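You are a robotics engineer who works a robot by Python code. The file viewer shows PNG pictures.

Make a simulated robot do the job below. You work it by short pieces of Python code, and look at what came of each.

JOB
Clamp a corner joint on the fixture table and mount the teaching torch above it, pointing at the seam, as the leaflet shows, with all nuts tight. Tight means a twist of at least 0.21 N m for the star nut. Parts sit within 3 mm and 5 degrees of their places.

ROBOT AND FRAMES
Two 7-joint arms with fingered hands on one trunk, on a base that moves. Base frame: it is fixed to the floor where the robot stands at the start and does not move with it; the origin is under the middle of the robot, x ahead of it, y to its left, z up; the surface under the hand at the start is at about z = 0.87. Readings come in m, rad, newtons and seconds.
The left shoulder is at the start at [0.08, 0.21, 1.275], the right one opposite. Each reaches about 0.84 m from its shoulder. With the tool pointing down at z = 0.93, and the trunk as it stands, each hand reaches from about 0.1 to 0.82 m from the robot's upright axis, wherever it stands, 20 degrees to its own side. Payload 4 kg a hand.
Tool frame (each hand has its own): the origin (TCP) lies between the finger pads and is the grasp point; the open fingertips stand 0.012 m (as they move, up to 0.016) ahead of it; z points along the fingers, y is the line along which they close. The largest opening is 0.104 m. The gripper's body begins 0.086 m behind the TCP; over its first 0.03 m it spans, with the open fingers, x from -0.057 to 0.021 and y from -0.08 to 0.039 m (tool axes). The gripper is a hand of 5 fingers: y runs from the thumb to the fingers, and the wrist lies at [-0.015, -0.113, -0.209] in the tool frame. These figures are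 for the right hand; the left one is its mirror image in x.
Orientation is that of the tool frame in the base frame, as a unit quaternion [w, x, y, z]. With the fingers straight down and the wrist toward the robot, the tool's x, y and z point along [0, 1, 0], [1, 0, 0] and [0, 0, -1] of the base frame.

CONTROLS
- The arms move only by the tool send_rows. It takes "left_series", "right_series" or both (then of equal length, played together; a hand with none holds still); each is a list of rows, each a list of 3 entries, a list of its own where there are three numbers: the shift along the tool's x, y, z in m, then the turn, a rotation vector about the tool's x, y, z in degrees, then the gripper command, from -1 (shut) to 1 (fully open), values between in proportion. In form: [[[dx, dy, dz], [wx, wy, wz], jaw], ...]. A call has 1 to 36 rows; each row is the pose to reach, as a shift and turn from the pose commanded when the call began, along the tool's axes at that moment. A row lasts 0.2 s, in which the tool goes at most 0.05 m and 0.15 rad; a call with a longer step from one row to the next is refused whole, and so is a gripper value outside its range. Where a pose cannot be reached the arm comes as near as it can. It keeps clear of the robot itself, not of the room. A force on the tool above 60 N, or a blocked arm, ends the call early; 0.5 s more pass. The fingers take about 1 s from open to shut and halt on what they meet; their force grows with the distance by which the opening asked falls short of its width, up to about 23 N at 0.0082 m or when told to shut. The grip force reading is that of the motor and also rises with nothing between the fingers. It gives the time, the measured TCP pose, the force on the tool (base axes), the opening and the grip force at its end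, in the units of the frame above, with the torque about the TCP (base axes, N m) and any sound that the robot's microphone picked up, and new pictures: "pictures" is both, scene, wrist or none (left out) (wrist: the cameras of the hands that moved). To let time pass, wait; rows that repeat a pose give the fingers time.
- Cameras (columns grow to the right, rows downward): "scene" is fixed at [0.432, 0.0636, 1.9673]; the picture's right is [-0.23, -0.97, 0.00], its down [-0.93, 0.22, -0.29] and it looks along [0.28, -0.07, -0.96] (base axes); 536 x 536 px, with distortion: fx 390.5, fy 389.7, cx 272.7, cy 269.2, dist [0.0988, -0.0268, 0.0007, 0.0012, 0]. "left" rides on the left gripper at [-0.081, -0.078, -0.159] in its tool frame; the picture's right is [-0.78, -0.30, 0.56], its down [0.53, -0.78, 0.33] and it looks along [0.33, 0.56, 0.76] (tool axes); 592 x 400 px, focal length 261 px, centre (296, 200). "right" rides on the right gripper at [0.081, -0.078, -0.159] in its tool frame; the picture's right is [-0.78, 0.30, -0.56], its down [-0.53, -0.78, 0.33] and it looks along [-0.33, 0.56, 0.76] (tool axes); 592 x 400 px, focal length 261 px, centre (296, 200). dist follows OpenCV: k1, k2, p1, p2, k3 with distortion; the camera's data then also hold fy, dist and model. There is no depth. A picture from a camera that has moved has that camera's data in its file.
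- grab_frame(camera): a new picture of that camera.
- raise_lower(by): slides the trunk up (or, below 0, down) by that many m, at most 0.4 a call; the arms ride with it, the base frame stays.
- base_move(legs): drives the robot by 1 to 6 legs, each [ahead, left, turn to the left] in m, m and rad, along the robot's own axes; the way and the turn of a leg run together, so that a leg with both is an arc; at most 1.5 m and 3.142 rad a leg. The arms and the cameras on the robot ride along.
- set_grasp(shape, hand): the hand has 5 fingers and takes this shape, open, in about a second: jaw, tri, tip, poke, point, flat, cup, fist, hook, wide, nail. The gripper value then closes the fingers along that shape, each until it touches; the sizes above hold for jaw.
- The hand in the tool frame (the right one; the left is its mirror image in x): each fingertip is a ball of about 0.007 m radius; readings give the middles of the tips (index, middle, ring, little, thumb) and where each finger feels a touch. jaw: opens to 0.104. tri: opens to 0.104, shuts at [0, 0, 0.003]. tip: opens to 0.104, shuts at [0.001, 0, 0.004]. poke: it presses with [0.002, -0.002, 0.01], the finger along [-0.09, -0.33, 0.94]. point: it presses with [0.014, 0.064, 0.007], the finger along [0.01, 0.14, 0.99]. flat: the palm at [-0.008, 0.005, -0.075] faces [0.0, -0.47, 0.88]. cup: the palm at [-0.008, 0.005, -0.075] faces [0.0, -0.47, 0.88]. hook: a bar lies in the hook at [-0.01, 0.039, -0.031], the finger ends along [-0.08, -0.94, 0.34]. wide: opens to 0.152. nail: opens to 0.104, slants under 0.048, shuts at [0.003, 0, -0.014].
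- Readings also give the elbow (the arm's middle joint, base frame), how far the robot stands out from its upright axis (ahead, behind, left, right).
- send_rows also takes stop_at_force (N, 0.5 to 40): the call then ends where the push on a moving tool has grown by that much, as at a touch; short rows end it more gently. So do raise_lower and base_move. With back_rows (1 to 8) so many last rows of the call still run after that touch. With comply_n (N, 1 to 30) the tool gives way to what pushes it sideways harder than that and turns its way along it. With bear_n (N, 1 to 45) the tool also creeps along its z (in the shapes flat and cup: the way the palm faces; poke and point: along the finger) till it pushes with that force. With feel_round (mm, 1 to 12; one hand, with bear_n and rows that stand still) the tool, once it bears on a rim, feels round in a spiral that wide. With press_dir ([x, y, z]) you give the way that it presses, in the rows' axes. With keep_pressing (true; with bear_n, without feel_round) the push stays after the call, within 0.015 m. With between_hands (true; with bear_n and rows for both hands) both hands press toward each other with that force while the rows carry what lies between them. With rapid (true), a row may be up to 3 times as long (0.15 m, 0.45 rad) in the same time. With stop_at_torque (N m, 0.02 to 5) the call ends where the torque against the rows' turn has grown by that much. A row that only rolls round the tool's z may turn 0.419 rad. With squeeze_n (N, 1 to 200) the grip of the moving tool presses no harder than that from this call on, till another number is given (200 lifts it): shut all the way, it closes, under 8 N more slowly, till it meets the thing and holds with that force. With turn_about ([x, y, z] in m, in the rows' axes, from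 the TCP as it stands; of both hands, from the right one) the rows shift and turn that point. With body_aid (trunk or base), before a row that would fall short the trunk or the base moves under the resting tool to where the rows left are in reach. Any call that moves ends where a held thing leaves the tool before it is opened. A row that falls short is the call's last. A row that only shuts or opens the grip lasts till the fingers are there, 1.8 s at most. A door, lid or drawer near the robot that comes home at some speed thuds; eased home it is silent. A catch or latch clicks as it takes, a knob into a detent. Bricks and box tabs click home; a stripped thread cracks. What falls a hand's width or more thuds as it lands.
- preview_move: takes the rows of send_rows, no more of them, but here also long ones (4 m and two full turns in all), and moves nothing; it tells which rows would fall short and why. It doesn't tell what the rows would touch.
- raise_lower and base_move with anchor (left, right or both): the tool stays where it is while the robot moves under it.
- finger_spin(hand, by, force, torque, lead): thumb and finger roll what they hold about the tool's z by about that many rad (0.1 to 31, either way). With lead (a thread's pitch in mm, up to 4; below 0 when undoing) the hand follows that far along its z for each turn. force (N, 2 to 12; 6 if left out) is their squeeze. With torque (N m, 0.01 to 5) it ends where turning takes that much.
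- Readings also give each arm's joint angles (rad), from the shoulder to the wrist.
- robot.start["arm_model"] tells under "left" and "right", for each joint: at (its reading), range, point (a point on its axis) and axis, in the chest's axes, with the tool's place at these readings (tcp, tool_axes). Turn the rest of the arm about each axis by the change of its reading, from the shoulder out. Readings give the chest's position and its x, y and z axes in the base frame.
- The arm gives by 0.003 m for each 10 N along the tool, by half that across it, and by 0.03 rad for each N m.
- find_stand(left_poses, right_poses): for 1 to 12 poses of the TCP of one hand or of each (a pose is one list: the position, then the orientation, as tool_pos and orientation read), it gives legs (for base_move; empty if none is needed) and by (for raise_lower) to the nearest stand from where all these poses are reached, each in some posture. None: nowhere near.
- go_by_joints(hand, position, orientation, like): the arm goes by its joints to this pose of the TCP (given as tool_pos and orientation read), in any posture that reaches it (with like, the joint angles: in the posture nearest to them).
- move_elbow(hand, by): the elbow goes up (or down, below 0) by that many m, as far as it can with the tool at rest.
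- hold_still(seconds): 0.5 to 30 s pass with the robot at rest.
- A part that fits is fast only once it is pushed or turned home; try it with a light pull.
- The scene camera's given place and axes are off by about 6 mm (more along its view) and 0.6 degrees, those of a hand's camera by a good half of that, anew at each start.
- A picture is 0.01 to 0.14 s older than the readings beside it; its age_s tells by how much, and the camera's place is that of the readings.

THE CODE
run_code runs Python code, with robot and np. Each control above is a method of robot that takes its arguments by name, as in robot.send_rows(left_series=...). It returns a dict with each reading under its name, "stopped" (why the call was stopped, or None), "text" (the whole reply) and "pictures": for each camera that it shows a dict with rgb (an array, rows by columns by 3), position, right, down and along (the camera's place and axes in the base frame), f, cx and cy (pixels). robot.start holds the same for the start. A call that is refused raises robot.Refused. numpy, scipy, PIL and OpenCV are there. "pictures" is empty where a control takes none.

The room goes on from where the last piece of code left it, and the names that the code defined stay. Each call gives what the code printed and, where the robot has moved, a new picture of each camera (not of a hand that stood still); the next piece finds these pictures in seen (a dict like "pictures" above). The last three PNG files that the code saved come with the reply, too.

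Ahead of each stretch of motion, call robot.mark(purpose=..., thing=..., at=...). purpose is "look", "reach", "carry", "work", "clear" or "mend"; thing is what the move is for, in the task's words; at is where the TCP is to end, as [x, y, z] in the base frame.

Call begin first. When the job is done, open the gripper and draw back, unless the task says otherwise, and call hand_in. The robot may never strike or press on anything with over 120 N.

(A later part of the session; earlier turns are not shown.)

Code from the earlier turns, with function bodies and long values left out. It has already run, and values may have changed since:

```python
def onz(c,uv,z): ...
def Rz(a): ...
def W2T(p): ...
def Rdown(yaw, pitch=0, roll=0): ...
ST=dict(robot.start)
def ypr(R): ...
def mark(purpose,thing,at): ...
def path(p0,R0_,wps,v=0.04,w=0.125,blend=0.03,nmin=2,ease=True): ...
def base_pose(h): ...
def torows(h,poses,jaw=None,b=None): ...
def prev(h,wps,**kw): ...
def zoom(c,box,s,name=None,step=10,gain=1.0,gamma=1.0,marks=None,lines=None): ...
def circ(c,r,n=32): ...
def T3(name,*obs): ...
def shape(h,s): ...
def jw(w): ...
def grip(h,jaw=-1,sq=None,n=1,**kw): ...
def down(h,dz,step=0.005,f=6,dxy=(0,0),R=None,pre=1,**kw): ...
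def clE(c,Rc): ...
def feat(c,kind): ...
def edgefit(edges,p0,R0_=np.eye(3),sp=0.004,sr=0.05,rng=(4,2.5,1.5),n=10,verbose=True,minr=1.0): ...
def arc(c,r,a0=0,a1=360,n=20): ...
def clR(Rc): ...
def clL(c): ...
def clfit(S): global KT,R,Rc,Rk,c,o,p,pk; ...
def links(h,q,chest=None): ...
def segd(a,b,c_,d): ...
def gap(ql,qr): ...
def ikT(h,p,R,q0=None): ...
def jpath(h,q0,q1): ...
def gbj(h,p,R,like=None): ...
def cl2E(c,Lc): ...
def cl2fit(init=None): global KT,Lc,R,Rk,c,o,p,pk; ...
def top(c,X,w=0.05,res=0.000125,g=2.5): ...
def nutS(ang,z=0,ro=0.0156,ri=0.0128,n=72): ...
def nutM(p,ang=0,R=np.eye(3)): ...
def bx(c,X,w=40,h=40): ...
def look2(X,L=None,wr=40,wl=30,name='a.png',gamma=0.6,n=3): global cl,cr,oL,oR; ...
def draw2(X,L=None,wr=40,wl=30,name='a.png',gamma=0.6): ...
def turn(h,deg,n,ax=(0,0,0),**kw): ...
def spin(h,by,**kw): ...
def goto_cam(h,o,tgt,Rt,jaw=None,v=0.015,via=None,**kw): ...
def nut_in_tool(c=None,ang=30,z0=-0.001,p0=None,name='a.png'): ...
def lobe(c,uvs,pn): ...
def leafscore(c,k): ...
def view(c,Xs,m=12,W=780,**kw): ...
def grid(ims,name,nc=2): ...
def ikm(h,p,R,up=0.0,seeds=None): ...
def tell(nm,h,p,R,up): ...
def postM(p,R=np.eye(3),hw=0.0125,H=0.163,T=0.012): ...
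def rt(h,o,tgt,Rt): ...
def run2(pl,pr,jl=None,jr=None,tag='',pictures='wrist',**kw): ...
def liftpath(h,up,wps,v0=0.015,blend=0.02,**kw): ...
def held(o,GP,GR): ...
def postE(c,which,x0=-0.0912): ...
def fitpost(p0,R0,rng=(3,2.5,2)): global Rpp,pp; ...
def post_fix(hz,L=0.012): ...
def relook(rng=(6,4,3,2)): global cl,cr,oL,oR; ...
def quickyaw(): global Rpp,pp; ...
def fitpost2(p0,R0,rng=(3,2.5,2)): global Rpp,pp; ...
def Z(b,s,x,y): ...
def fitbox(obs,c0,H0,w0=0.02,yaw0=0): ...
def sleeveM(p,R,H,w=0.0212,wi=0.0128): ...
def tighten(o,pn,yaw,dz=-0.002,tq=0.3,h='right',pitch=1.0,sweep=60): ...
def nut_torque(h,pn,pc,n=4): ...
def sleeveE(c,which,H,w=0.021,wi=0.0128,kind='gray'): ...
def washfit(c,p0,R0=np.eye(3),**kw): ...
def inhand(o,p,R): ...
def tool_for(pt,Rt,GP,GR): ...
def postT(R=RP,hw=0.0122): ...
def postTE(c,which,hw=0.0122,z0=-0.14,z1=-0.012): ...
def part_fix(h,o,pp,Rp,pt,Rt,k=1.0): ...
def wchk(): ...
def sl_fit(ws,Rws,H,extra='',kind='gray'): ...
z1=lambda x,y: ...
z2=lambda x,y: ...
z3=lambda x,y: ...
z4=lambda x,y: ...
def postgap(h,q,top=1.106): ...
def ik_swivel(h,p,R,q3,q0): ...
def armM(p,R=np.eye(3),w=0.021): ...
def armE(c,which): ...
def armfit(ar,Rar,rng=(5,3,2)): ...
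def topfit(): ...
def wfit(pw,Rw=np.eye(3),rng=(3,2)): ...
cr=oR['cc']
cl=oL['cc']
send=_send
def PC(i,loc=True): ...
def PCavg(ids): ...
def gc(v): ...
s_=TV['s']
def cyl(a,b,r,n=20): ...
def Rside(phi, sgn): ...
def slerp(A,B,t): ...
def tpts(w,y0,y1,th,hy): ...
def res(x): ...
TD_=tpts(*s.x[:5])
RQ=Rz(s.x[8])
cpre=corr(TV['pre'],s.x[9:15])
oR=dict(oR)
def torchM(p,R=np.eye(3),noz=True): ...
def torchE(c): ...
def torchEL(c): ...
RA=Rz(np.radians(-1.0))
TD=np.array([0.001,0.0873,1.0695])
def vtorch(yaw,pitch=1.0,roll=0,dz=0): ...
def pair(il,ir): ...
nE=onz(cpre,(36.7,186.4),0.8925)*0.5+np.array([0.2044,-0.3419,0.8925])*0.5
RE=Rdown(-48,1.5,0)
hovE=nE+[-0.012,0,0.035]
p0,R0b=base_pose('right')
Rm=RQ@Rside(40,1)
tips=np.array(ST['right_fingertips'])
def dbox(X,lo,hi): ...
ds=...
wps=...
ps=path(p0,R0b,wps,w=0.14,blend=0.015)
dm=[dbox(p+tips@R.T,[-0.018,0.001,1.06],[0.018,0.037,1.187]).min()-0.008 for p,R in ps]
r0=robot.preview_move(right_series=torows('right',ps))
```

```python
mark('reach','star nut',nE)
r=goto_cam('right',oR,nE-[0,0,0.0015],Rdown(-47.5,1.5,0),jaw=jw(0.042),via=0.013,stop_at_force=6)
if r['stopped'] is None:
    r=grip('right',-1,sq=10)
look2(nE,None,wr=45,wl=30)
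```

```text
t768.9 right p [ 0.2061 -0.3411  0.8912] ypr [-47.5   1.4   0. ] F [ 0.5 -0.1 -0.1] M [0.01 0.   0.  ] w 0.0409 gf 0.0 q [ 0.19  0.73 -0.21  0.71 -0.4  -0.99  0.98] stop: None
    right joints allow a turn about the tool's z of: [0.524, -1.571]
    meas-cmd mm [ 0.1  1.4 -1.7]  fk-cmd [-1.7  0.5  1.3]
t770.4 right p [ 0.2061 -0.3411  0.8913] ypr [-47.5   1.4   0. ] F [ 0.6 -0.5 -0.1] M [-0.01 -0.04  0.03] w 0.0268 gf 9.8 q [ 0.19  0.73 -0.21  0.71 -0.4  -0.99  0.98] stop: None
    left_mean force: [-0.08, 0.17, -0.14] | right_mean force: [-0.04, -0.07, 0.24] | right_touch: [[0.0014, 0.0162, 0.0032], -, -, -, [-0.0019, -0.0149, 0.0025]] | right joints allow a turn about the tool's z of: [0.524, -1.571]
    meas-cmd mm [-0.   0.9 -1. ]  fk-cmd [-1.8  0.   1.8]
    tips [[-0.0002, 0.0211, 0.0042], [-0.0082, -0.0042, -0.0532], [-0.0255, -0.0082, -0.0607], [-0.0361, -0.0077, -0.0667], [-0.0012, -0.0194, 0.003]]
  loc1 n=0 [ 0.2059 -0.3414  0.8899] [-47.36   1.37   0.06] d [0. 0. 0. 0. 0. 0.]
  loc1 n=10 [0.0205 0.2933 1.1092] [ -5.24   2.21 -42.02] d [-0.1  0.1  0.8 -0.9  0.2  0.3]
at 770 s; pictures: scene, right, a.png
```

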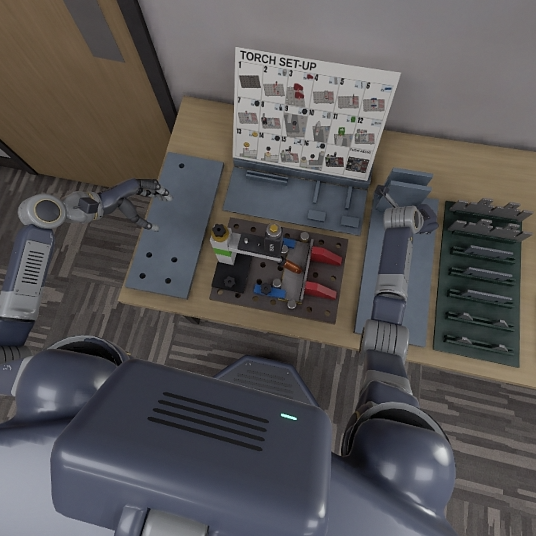

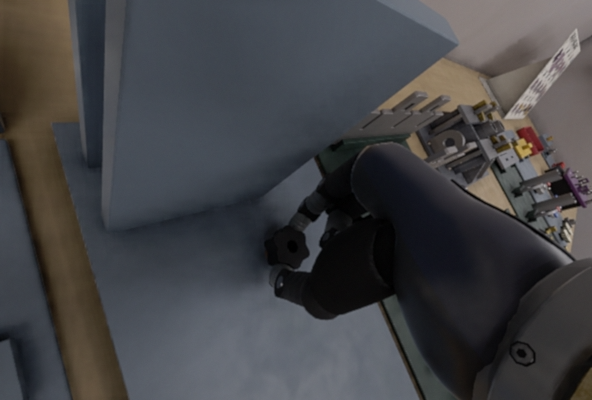

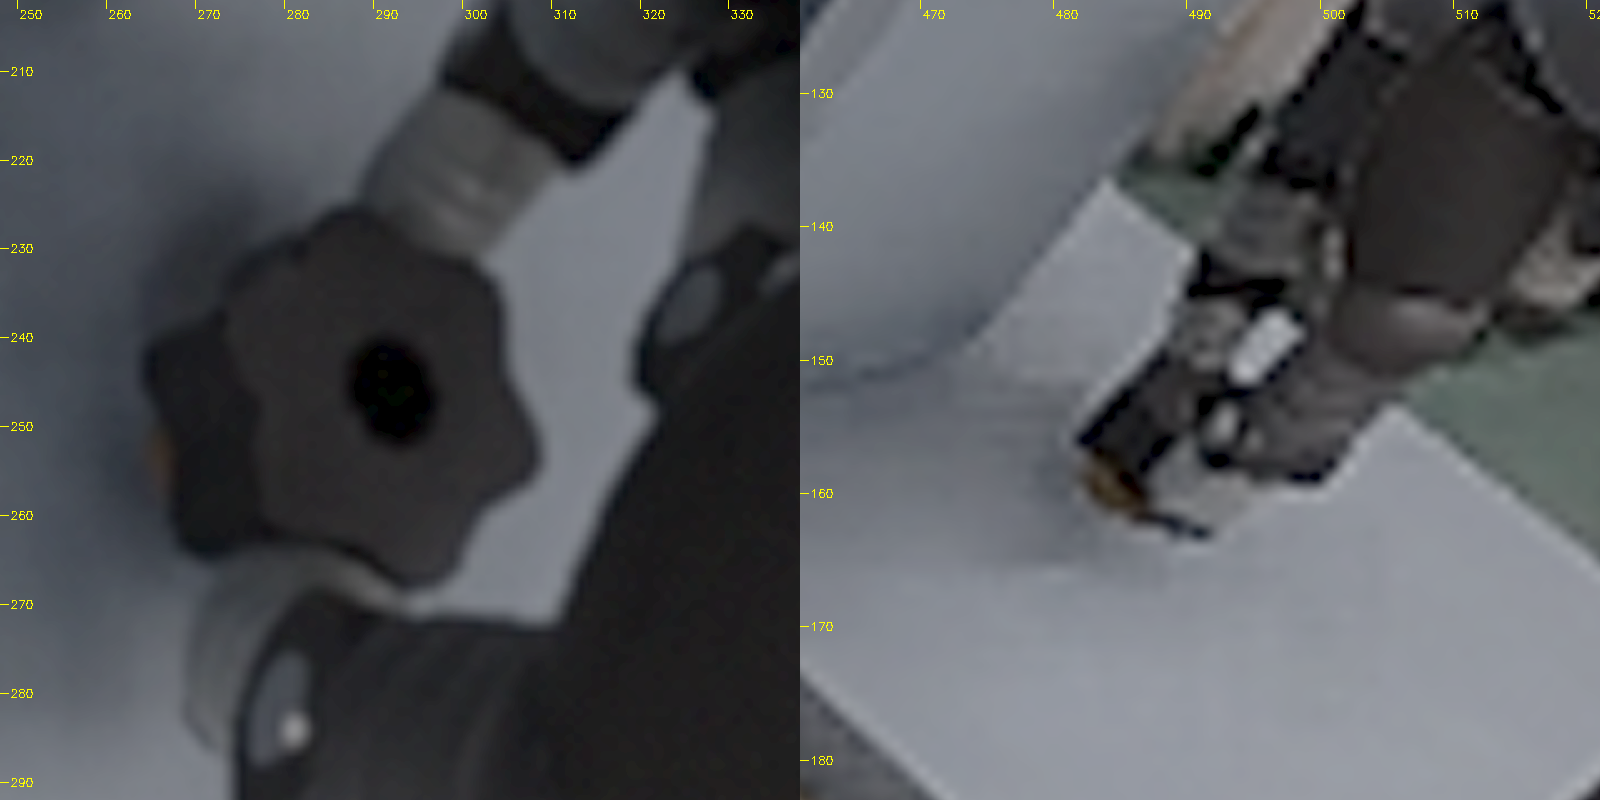

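```python
HS=[(0,0,0.008,.019),(0,0.021,0.004,.008),(0.003,0.033,-0.012,.009),(0.008,0.043,-0.033,.01),(0.011,0.025,-0.075,.012),(-0.011,0.03,-0.04,.012),(-0.028,0.03,-0.045,.012),(-0.045,0.028,-0.055,.012),(-0.008,-0.004,-0.05,.01),(-0.025,-0.008,-0.058,.01),(-0.036,-0.008,-0.064,.01),
(0,-0.02,0.003,.009),(0.002,-0.032,-0.015,.01),(0.004,-0.037,-0.045,.012),(0.005,-0.025,-0.075,.018),(-0.015,-0.085,-0.175,.035),(-0.015,-0.113,-0.209,.045),(0.081,-0.078,-0.159,.025),(0.04,-0.09,-0.18,.015)]
for tx in (-0.04,-0.015,0.006):
    for t in np.linspace(0,1,4): HS.append((tx,0.015-0.07*t,-0.085-0.075*t,0.019))
HS=np.array(HS)
OBX={'handle':([-0.018,0.001,1.06],[0.018,0.037,1.158]),'cap':([-0.015,0.004,1.15],[0.015,0.034,1.187]),'pnut':([-0.013,0.134,1.09],[0.018,0.166,1.113]),'stand':([0.249,-0.351,0.87],[0.31,-0.245,1.027]),'arm':([-0.021,-0.002,1.03],[0.023,0.171,1.07])}
def clear(p,R,names=OBX): 
    X=p+HS[:,:3]@R.T; return {k:(dbox(X,*OBX[k])-HS[:,3]).min() for k in names}
def fore(q):
    C=np.array(ST['chest axes']).T
    return links('right',q)
tgt=np.array([0.001,0.0873,1.1125]); YF=150
wps=[([0.16,-0.335,0.965],Rdown(-38,1,0)),([0.02,-0.21,1.12],Rdown(25,1,0)),([-0.075,-0.05,1.165],Rdown(80,1,0)),([-0.07,0.065,1.165],Rdown(115,1,0)),([-0.008,0.093,1.15],Rdown(146,1,0)),(tgt,Rdown(YF,1,0))]
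wps=[(np.array(p,float),R) for p,R in wps]
def path_long(p0,R0,wps,**kw):
    # rotation vectors unwrapped for turns over 180 deg
    Rm=Rz(np.radians(50))
    return path(p0,R0,wps,**kw)
for p,R in wps: tell('w','right',p,R,0); print({k:round(v,3) for k,v in clear(p,R).items()})
for y in (160,150,140,130,120,110,100): print(y,{k:round(v,3) for k,v in clear(np.array([0.001,0.0873,1.089]),Rdown(y,1,0),('handle','cap','pnut')).items()})
for q3 in (-0.3,-0.6,-1.0,-1.4,-1.8):
    q,e=ik_swivel('right',np.array([0.001,0.0873,1.089]),Rdown(YF,1,0),q3,np.array([-0.18,1.26,q3,0.73,1.62,-1.81,-1.72])); print(np.round(q,2),round(e,4),[np.round(a,3) if hasattr(a,'shape') else a for a in links('right',q)][:4])
```

```text
w                      up 0.00 [-0.13  0.59  0.44  1.21 -0.49 -1.13  0.4 ] 0.0 0.0 elbow [-0.22 -0.18  1.1 ] margin 0.87
{'handle': np.float64(0.232), 'cap': np.float64(0.237), 'pnut': np.float64(0.353), 'stand': np.float64(0.041), 'arm': np.float64(0.232)}
w                      up 0.00 [ 1.11  0.92 -1.22  1.97  0.93 -1.43  0.13] 0.0 0.0 elbow [-0.28 -0.43  1.17] margin 0.58
{'handle': np.float64(0.179), 'cap': np.float64(0.183), 'pnut': np.float64(0.314), 'stand': np.float64(0.223), 'arm': np.float64(0.193)}
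w                      up 0.00 [ 0.77  1.19 -1.24  2.    1.51 -1.37 -0.27] 0.0 0.0 elbow [-0.18 -0.42  1.24] margin 0.57
{'handle': np.float64(0.051), 'cap': np.float64(0.035), 'pnut': np.float64(0.166), 'stand': np.float64(0.381), 'arm': np.float64(0.094)}
w                      up 0.00 [ 0.31  1.58 -1.53  1.54 -1.07  1.16  2.26] 0.0 0.0 elbow [-0.09 -0.32  1.36] margin 0.59
{'handle': np.float64(0.036), 'cap': np.float64(0.033), 'pnut': np.float64(0.081), 'stand': np.float64(0.433), 'arm': np.float64(0.081)}
w                      up 0.00 [ 0.89 -0.31 -0.12  1.61  0.78 -1.38  1.36] 0.41 1.939 elbow [-0.44 -0.13  1.08] margin 0.63
{'handle': np.float64(0.027), 'cap': np.float64(0.024), 'pnut': np.float64(0.031), 'stand': np.float64(0.405), 'arm': np.float64(0.053)}
w                      up 0.00 [ 0.89 -0.31 -0.12  1.61  0.49 -1.38  1.36] 0.442 1.773 elbow [-0.44 -0.13  1.08] margin 0.63
{'handle': np.float64(0.019), 'cap': np.float64(0.018), 'pnut': np.float64(0.028), 'stand': np.float64(0.37), 'arm': np.float64(0.016)}
160 {'handle': np.float64(0.02), 'cap': np.float64(0.023), 'pnut': np.float64(0.012)}
150 {'handle': np.float64(0.015), 'cap': np.float64(0.018), 'pnut': np.float64(0.011)}
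140 {'handle': np.float64(0.012), 'cap': np.float64(0.015), 'pnut': np.float64(0.01)}
130 {'handle': np.float64(0.007), 'cap': np.float64(0.012), 'pnut': np.float64(0.01)}
120 {'handle': np.float64(0.004), 'cap': np.float64(0.01), 'pnut': np.float64(0.011)}
110 {'handle': np.float64(0.001), 'cap': np.float64(0.009), 'pnut': np.float64(0.006)}
100 {'handle': np.float64(0.0), 'cap': np.float64(0.009), 'pnut': np.float64(0.002)}
[-0.34  1.12 -0.43  0.74  1.07 -2.01 -1.76] 0.0006 [('upper', array([-0.3688, -0.2107,  1.3581]), array([-0.1188, -0.1333,  1.21  ]), 0.055), ('fore', array([-0.1188, -0.1333,  1.21  ]), array([0.1101, 0.0418, 1.296 ]), 0.05), ('hand', array([0.1101, 0.0418, 1.296 ]), array([0.0143, 0.0973, 1.1736]), 0.048), ('fing', array([0.0143, 0.0973, 1.1736]), array([-0.016 ,  0.0975,  1.0991]), 0.035)]
[-0.28  1.14 -0.6   0.74  1.22 -1.96 -1.74] 0.0 [('upper', array([-0.3688, -0.2107,  1.3581]), array([-0.1095, -0.1488,  1.2189]), 0.055), ('fore', array([-0.1095, -0.1488,  1.2189]), array([0.11  , 0.0417, 1.2962]), 0.05), ('hand', array([0.11  , 0.0417, 1.2962]), array([0.0141, 0.097 , 1.1739]), 0.048), ('fing', array([0.0141, 0.097 , 1.1739]), array([-0.0162,  0.0972,  1.0994]), 0.035)]
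[-0.18  1.24 -1.    0.74  1.59 -1.82 -1.71] 0.0 [('upper', array([-0.3688, -0.2107,  1.3581]), array([-0.0893, -0.1791,  1.2517]), 0.055), ('fore', array([-0.0893, -0.1791,  1.2517]), array([0.11  , 0.0417, 1.2962]), 0.05), ('hand', array([0.11  , 0.0417, 1.2962]), array([0.0141, 0.097 , 1.1739]), 0.048), ('fing', array([0.0141, 0.097 , 1.1739]), array([-0.0162,  0.0972,  1.0994]), 0.035)]
[-0.12  1.38 -1.4   0.74  1.97 -1.67 -1.75] 0.0 [('upper', array([-0.3688, -0.2107,  1.3581]), array([-0.0743, -0.1959,  1.2989]), 0.055), ('fore', array([-0.0743, -0.1959,  1.2989]), array([0.11  , 0.0417, 1.2962]), 0.05), ('hand', array([0.11  , 0.0417, 1.2962]), array([0.0141, 0.097 , 1.1739]), 0.048), ('fing', array([0.0141, 0.097 , 1.1739]), array([-0.0162,  0.0972,  1.0994]), 0.035)]
[-0.13  1.54 -1.8   0.74  2.37 -1.55 -1.83] 0.0 [('upper', array([-0.3688, -0.2107,  1.3581]), array([-0.0686, -0.1936,  1.3528]), 0.055), ('fore', array([-0.0686, -0.1936,  1.3528]), array([0.11  , 0.0417, 1.2962]), 0.05), ('hand', array([0.11  , 0.0417, 1.2962]), array([0.0141, 0.097 , 1.1739]), 0.048), ('fing', array([0.0141, 0.097 , 1.1739]), array([-0.0162,  0.0972,  1.0994]), 0.035)]
at 770 s; pictures: none, as the robot has not moved
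```

```python
YF=157
p0,R0b=base_pose('right'); y0=ypr(R0b)[0]
W=[(p0+[-0.003,0,0.025],y0),([0.155,-0.335,0.965],-38),([0.02,-0.21,1.12],25),([-0.08,-0.05,1.165],80),([-0.075,0.065,1.165],117),([-0.008,0.093,1.152],152),(tgt,YF)]
def half(W): return [(np.array(p,float),Rz(np.radians(y/2))) for p,y in W]
pa_=path(p0,Rz(np.radians(y0/2)),half(W[:1]),v=0.015,nmin=3)
ph_=pa_[:-1]+path(*pa_[-2],half(W[1:]),w=0.071,blend=0.02)
ps=[(p,Rdown(2*np.degrees(np.arctan2(R[1,0],R[0,0])),1.2,0)) for p,R in ph_]
print(len(ps),{k:round(min(clear(p,R)[k] for p,R in ps),3) for k in OBX})
_torows=torows
def torows(h,poses,jaw=None):
    rows=_torows(h,poses,jaw); prev_=np.zeros(3)
    for r_ in rows:
        v=np.array(r_[1]); n=np.linalg.norm(v)
        if n>1:
            alt=v*(1-360/n)
            if np.linalg.norm(alt-prev_)<np.linalg.norm(v-prev_): v=alt
        r_[1]=[float(a) for a in v]; prev_=v
    return rows
rows=torows('right',ps); print(np.round(rows[-1][1],1))
print(robot.preview_move(right_series=rows)['text'][:400])
```

```text
32 {'handle': np.float64(0.015), 'cap': np.float64(0.011), 'pnut': np.float64(0.026), 'stand': np.float64(0.007), 'arm': np.float64(0.016)}
[  -0.3    4.8 -204.4]
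every row is in reach
right fingertips at the last pose, as now bent (base frame): [[0.77, 0.062, 1.108], [0.793, 0.048, 1.164], [0.808, 0.056, 1.172], [0.817, 0.064, 1.178], [0.798, 0.032, 1.108]]
at 770 s; pictures: scene
```

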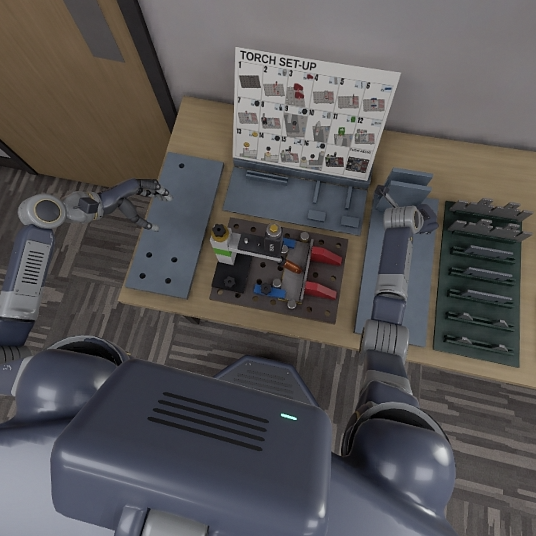

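```python
def torows(h,poses,jaw=None,b=None):
    rows=_torows(h,poses,jaw,b); prev_=np.zeros(3)
    for r_ in rows:
        v=np.array(r_[1]); n=np.linalg.norm(v)
        if n>1:
            alt=v*(1-360/n)
            if np.linalg.norm(alt-prev_)<np.linalg.norm(v-prev_): v=alt
        r_[1]=[float(a) for a in v]; prev_=v
    return rows
W=[(p0+[-0.004,0,0.025],y0),([0.155,-0.335,0.965],-38),([0.02,-0.21,1.12],25),([-0.085,-0.05,1.17],80),([-0.08,0.08,1.175],119),([-0.008,0.101,1.158],152),(tgt,YF)]
pa_=path(p0,Rz(np.radians(y0/2)),half(W[:1]),v=0.015,nmin=3)
ph_=pa_[:-1]+path(*pa_[-2],half(W[1:]),w=0.071,blend=0.018)
ps=[(p,Rdown(2*np.degrees(np.arctan2(R[1,0],R[0,0])),1.2,0)) for p,R in ph_]
cl_=[min(clear(p,R)[k] for k in ('handle','cap')) for p,R in ps]; print(len(ps),np.round(cl_[-14:],3))
t=robot.preview_move(right_series=torows('right',ps))['text']; print(t[:100])
if 'every row' in t and min(cl_)>0.015:
    mark('carry','star nut',tgt)
    r=send('right',ps)
    print('elbow',W2T(ST['right_elbow']))
    look2(np.array([0.001,0.0873,1.10]),[circ([0.001,0.0873,z],0.0035) for z in (1.0695,1.0837)],wr=50,wl=45)
    print(oR['pose'][0])
```

```text
32 [0.052 0.048 0.039 0.035 0.038 0.045 0.044 0.037 0.025 0.025 0.031 0.033 0.024 0.021]
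every row is in reach
right fingertips at the last pose, as now bent (base frame): [[0.77, 0.062, 1.
t777.3 right p [0.0014 0.0871 1.1115] ypr [156.4   1.1   0.1] F [0.6 0.5 1.3] M [ 0.01  0.02 -0.03] w 0.0268 gf 10.4 q [-0.24  1.28 -0.9   0.7   1.52 -1.94 -1.79] stop: None
    right_touch: [[0.0012, 0.017, 0.0037], -, -, -, [-0.0009, -0.0141, 0.0022]] | right joints allow a turn about the tool's z of: [2.967, -0.349]
    meas-cmd mm [ 0.4 -0.2 -1. ]  fk-cmd [-2.7  1.7 -0.2]
elbow [-0.0902 -0.1617  1.2592]
  loc1 n=3 [-0.0009  0.0883  1.1098] [156.57   1.08   0.3 ] d [ 1.8 -0.3  1.5  0.1 -1.  -0.2]
  loc1 n=9 [0.0205 0.2937 1.1093] [ -5.24   2.19 -42.01] d [ 0.1 -0.2  0.7 -0.4  0.6  0.1]
[-0.0009  0.0883  1.1098]
at 777 s; pictures: scene, right, a.png
```

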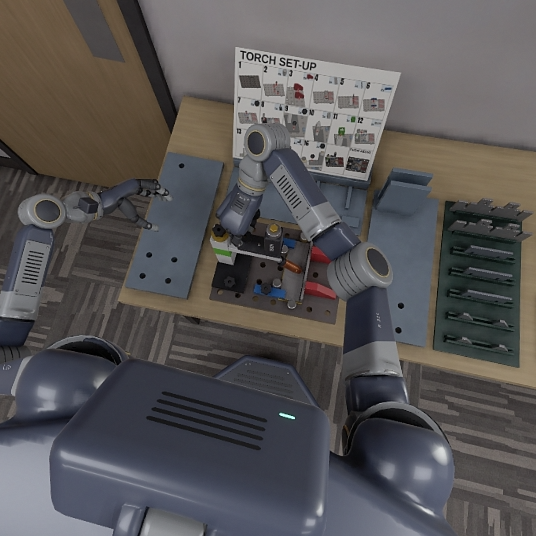

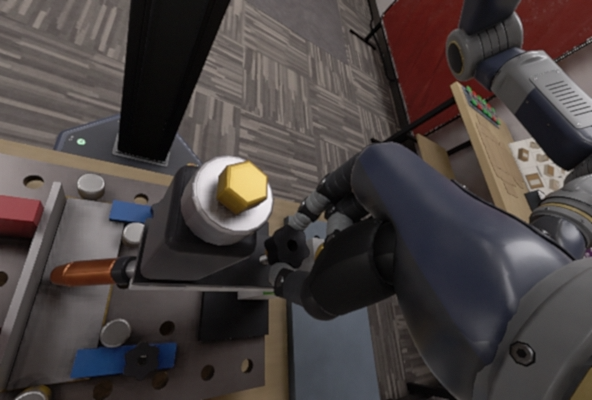

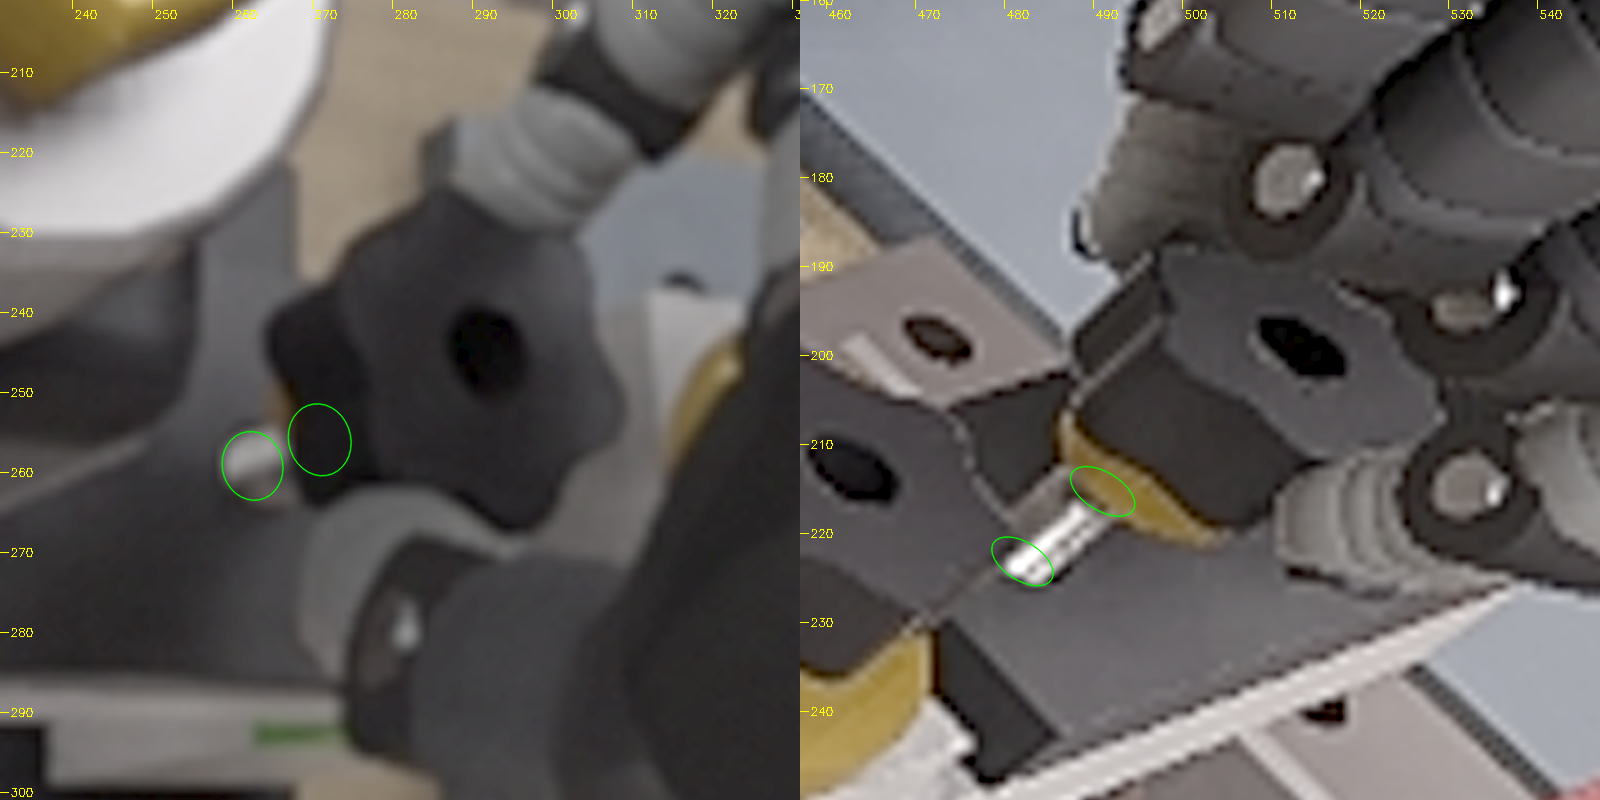

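```python
pn=T3('nut',(cr,(292.1,244.9)),(cl,(513.4,199.2)))
a=lobe(cl,[(496.6,188.3),(513,189.5),(529.5,206),(517.5,212.3),(497.5,197.5)],pn); print(a)
print(lobe(cr,[(286,224.5),(302.5,231),(309.3,252),(296.5,267.3),(273.5,237)],pn))
draw2(np.array([0.001,0.0873,1.10]),nutM(pn,a[0])+[circ([0.001,0.0873,z],0.0035) for z in (1.0695,1.0837)],wr=40,wl=40)
```

```text
nut [-0.0014  0.0883  1.1126] [[-0.0, -0.1], [-0.1, -0.0]]
(np.float64(14.531341386864321), array([15.5,  8.9, 36.1, 20. ,  4.5]))
(np.float64(15.38019586020828), array([17.3, 19. , 15.1, 10.5, 15. ]))
at 777 s; pictures: a.png
```

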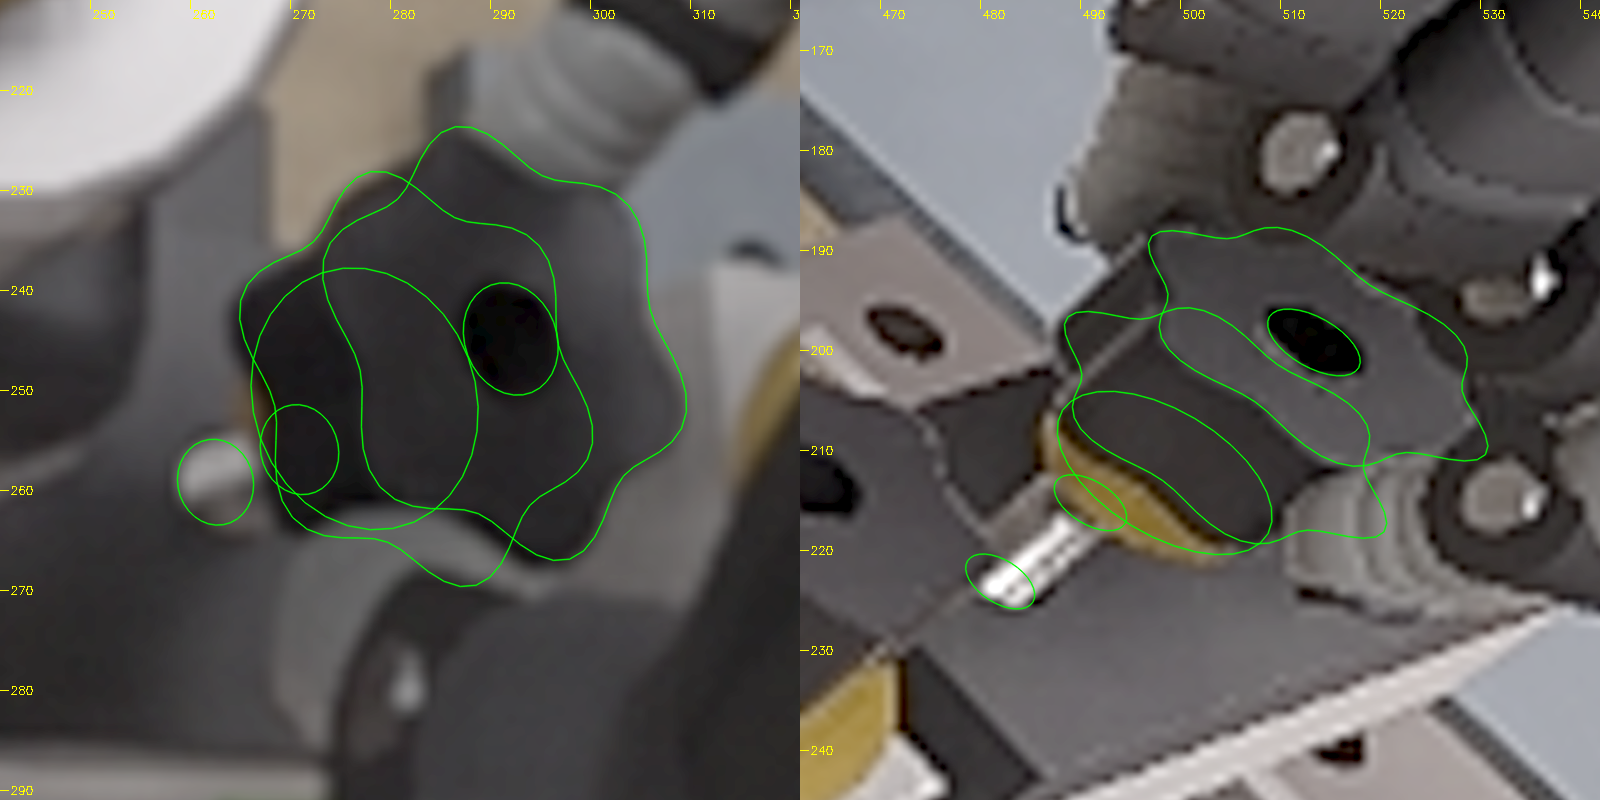

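```python
mark('carry','star nut',[0.001,0.0873,1.094])
r=down('right',0.021,step=0.003,f=3,dxy=(0.0022,-0.0008))
look2(np.array([0.001,0.0873,1.09]),nutM(np.array([0.001,0.0873,1.0967]),15),wr=45,wl=40)
print(oR['pose'][0],'elbow',W2T(ST['right_elbow']))
```

```text
t779.5 right p [0.0048 0.0866 1.0958] ypr [156.4   1.3   0.1] F [ 0.5  1.1 -0.2] M [0.02 0.01 0.  ] w 0.0262 gf 9.8 q [-0.25  1.26 -0.9   0.66  1.5  -1.92 -1.82] stop: stopped in row 8 (right hand): the force on the tool changed by as much as was asked; the commanded pose now lies on the row's line, as far along as the tool got
    right_touch: [[0.0006, 0.0162, 0.0024], -, -, -, [0.0001, -0.0139, 0.0022]] | right joints allow a turn about the tool's z of: [3.142, -0.349] | stopped in row 8 (right hand): the force on the tool changed by as much as was asked; the commanded pose now lies on the row's line, as far along as the tool got
    meas-cmd mm [1.5 0.2 4.7]  fk-cmd [-1.8  2.6  5.9]
  loc1 n=3 [0.0014 0.0883 1.0944] [156.48   1.09   0.17] d [ 0.4 -1.1  1.8 -1.2  0.   1. ]
  loc1 n=9 [0.0208 0.2936 1.109 ] [ -5.24   2.19 -42.02] d [-0.  -0.2  0.8 -0.5  0.5  0.1]
[0.0014 0.0883 1.0944] elbow [-0.0943 -0.1587  1.2544]
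at 780 s; pictures: scene, right, a.png
```

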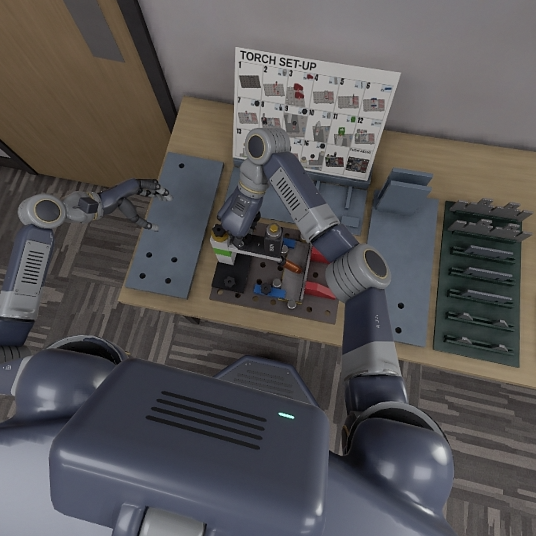

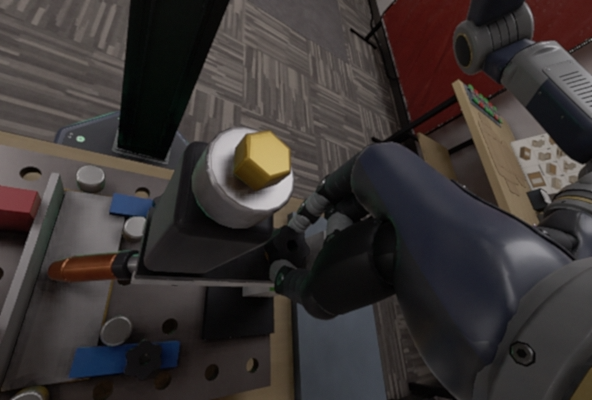

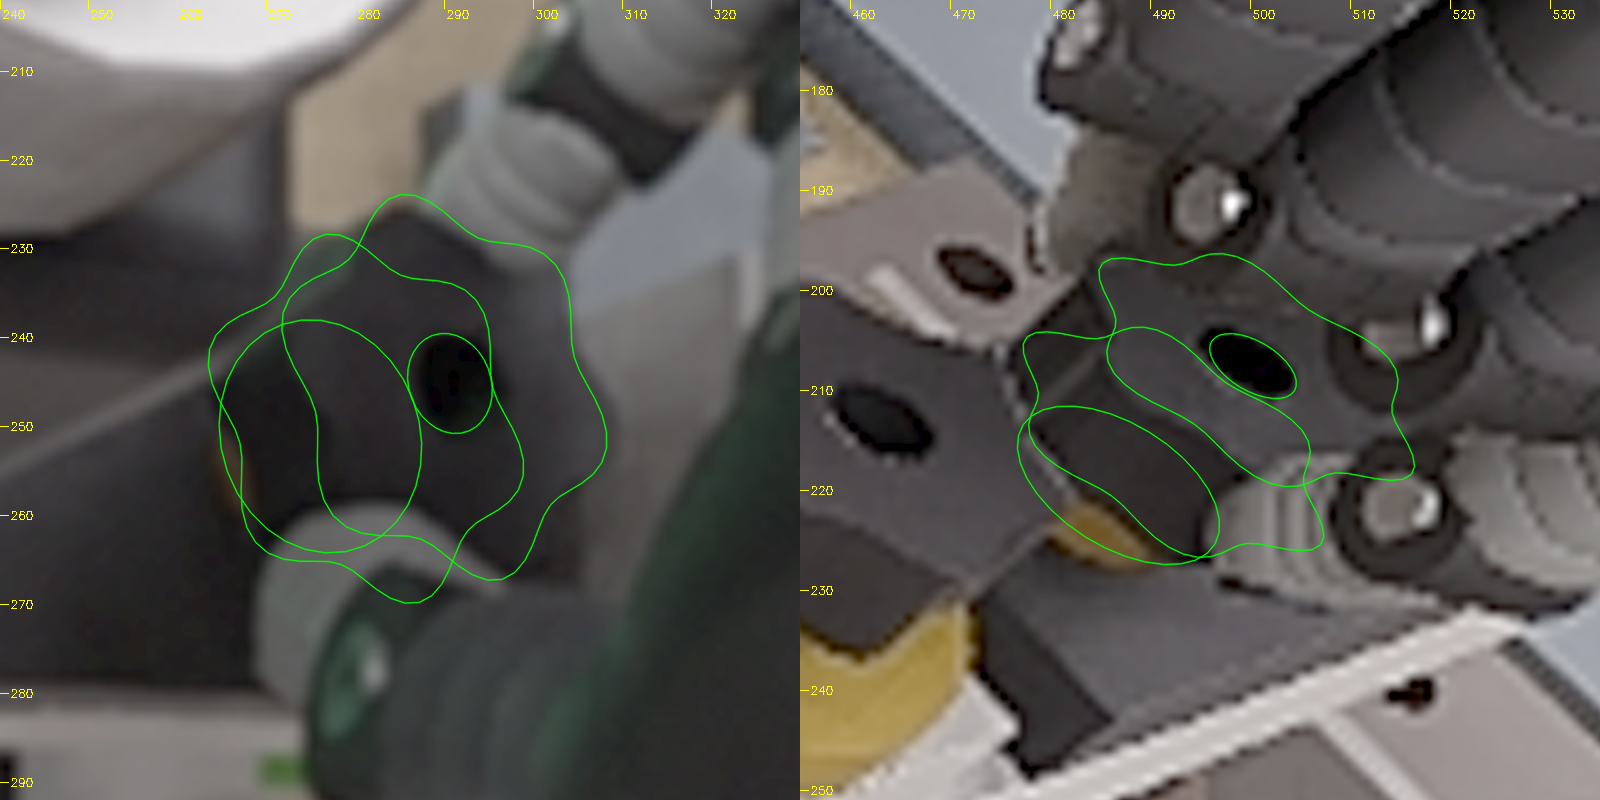

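```python
T3('nut',(cr,(291.6,245.2)),(cl,(499.6,207.3)))
mark('work','star nut',[0.001,0.0873,1.089])
r=spin('right',21.0,torque=0.1,lead=1.25)
print(r['text'][-200:])
look2(np.array([0.001,0.0873,1.09]),None,wr=45,wl=40)
print(oR['pose'][0],'elbow',W2T(ST['right_elbow']))
```

```text
nut [0.0012 0.088  1.0969] [[0.0, 0.2], [0.1, 0.1]]
t848.6 right p [0.0022 0.0884 1.0916] ypr [116.5   0.8   1.4] F [-1.2  0.1  0.6] M [ 0.01  0.   -0.02] w 0.0369 gf 0.1 q [-0.04  1.04 -0.82  1.12  1.35 -1.64 -1.11] stop: the twist at the wrist rose to the torque asked for
    left_mean force: [-0.17, 0.03, -0.07] | right_mean force: [-0.4, 0.43, -0.02] | fingers rolled: 18.832 | strokes: 29 | stopped: the twist at the wrist rose to the torque asked for
dt 69.10000000000002
0.1554, 1.3565]
chest axes: [[0.905, -0.4253, -0.0025], [0.4253, 0.905, -0.0014], [0.0028, 0.0002, 1.0]]
fingers rolled: 18.832
strokes: 29
stopped: the twist at the wrist rose to the torque asked for
  loc1 n=3 [0.0022 0.0882 1.0912] [116.71   1.01   1.48] d [ 0.5 -1.4  0.5 -0.1 -0.3 -0.8]
  loc1 n=8 [0.0205 0.2938 1.1093] [ -5.23   2.19 -42.02] d [-0.1 -0.1  0.6 -0.4  0.5  0.3]
[0.0022 0.0882 1.0912] elbow [-0.1135 -0.2175  1.1904]
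at 849 s; pictures: scene, right, a.png
```

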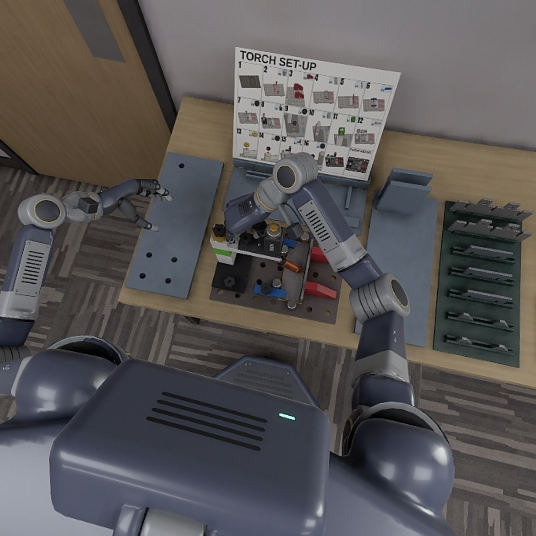

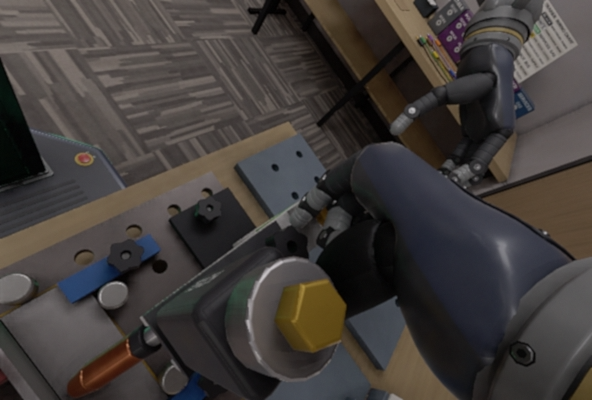

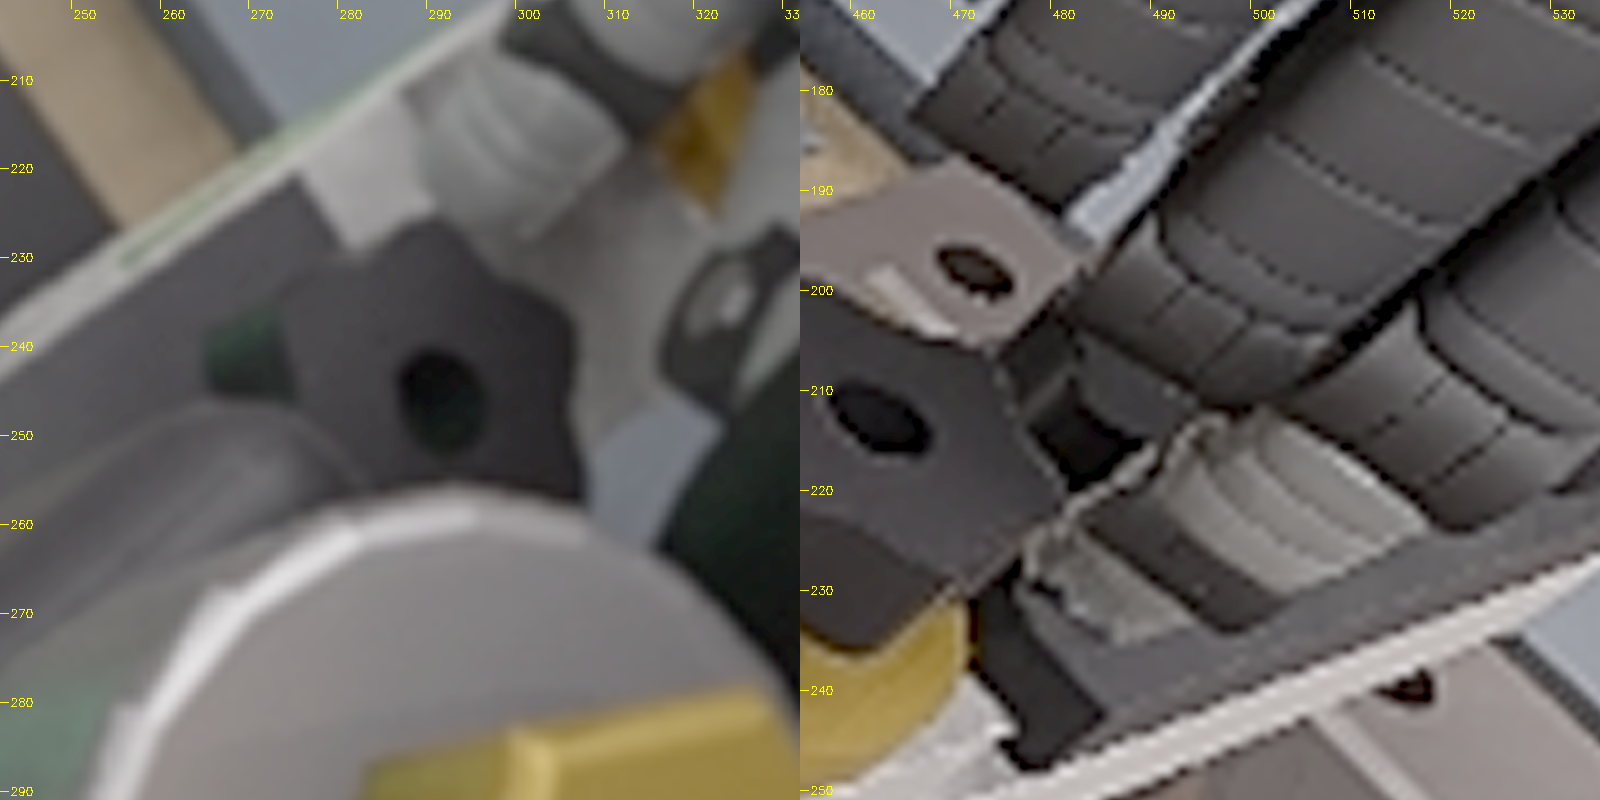

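```python
for z in (1.090,1.0915,1.093,1.095): print(z,onz(cr,(291.7,246.3),z))
print('plate corner B1',onz(cr,(276,221),1.0695),TD+RA@TD_['B1'])
pn=np.array([0.0012,0.0877,1.0925])
a=lobe(cr,[(290.5,225.5),(306.3,237.5),(274.8,232.5)],onz(cr,(291.7,246.3),1.0925)); print(a)
grid([zoom(cl,(465,190,525,250),800/60,gamma=0.5,lines=nutM(np.array([0.0012,0.0877,z]),a[0])) for z in (1.0915,1.0935)]+[zoom(cl,(465,190,525,250),800/60,gamma=0.5),zoom(cr,(255,210,315,270),800/60,gamma=0.5,lines=nutM(pn,a[0])+torchM(TD,RA))],'a.png')
```

```text
1.09 [0.0031 0.0903 1.09  ]
1.0915 [0.0028 0.0892 1.0915]
1.093 [0.0026 0.0882 1.093 ]
1.095 [0.0022 0.0869 1.095 ]
plate corner B1 [-0.0171  0.1059  1.0695] [-0.0185  0.1039  1.0695]
(np.float64(19.64868789485607), array([20.9, 20.5, 17.5]))
at 849 s; pictures: a.png
```

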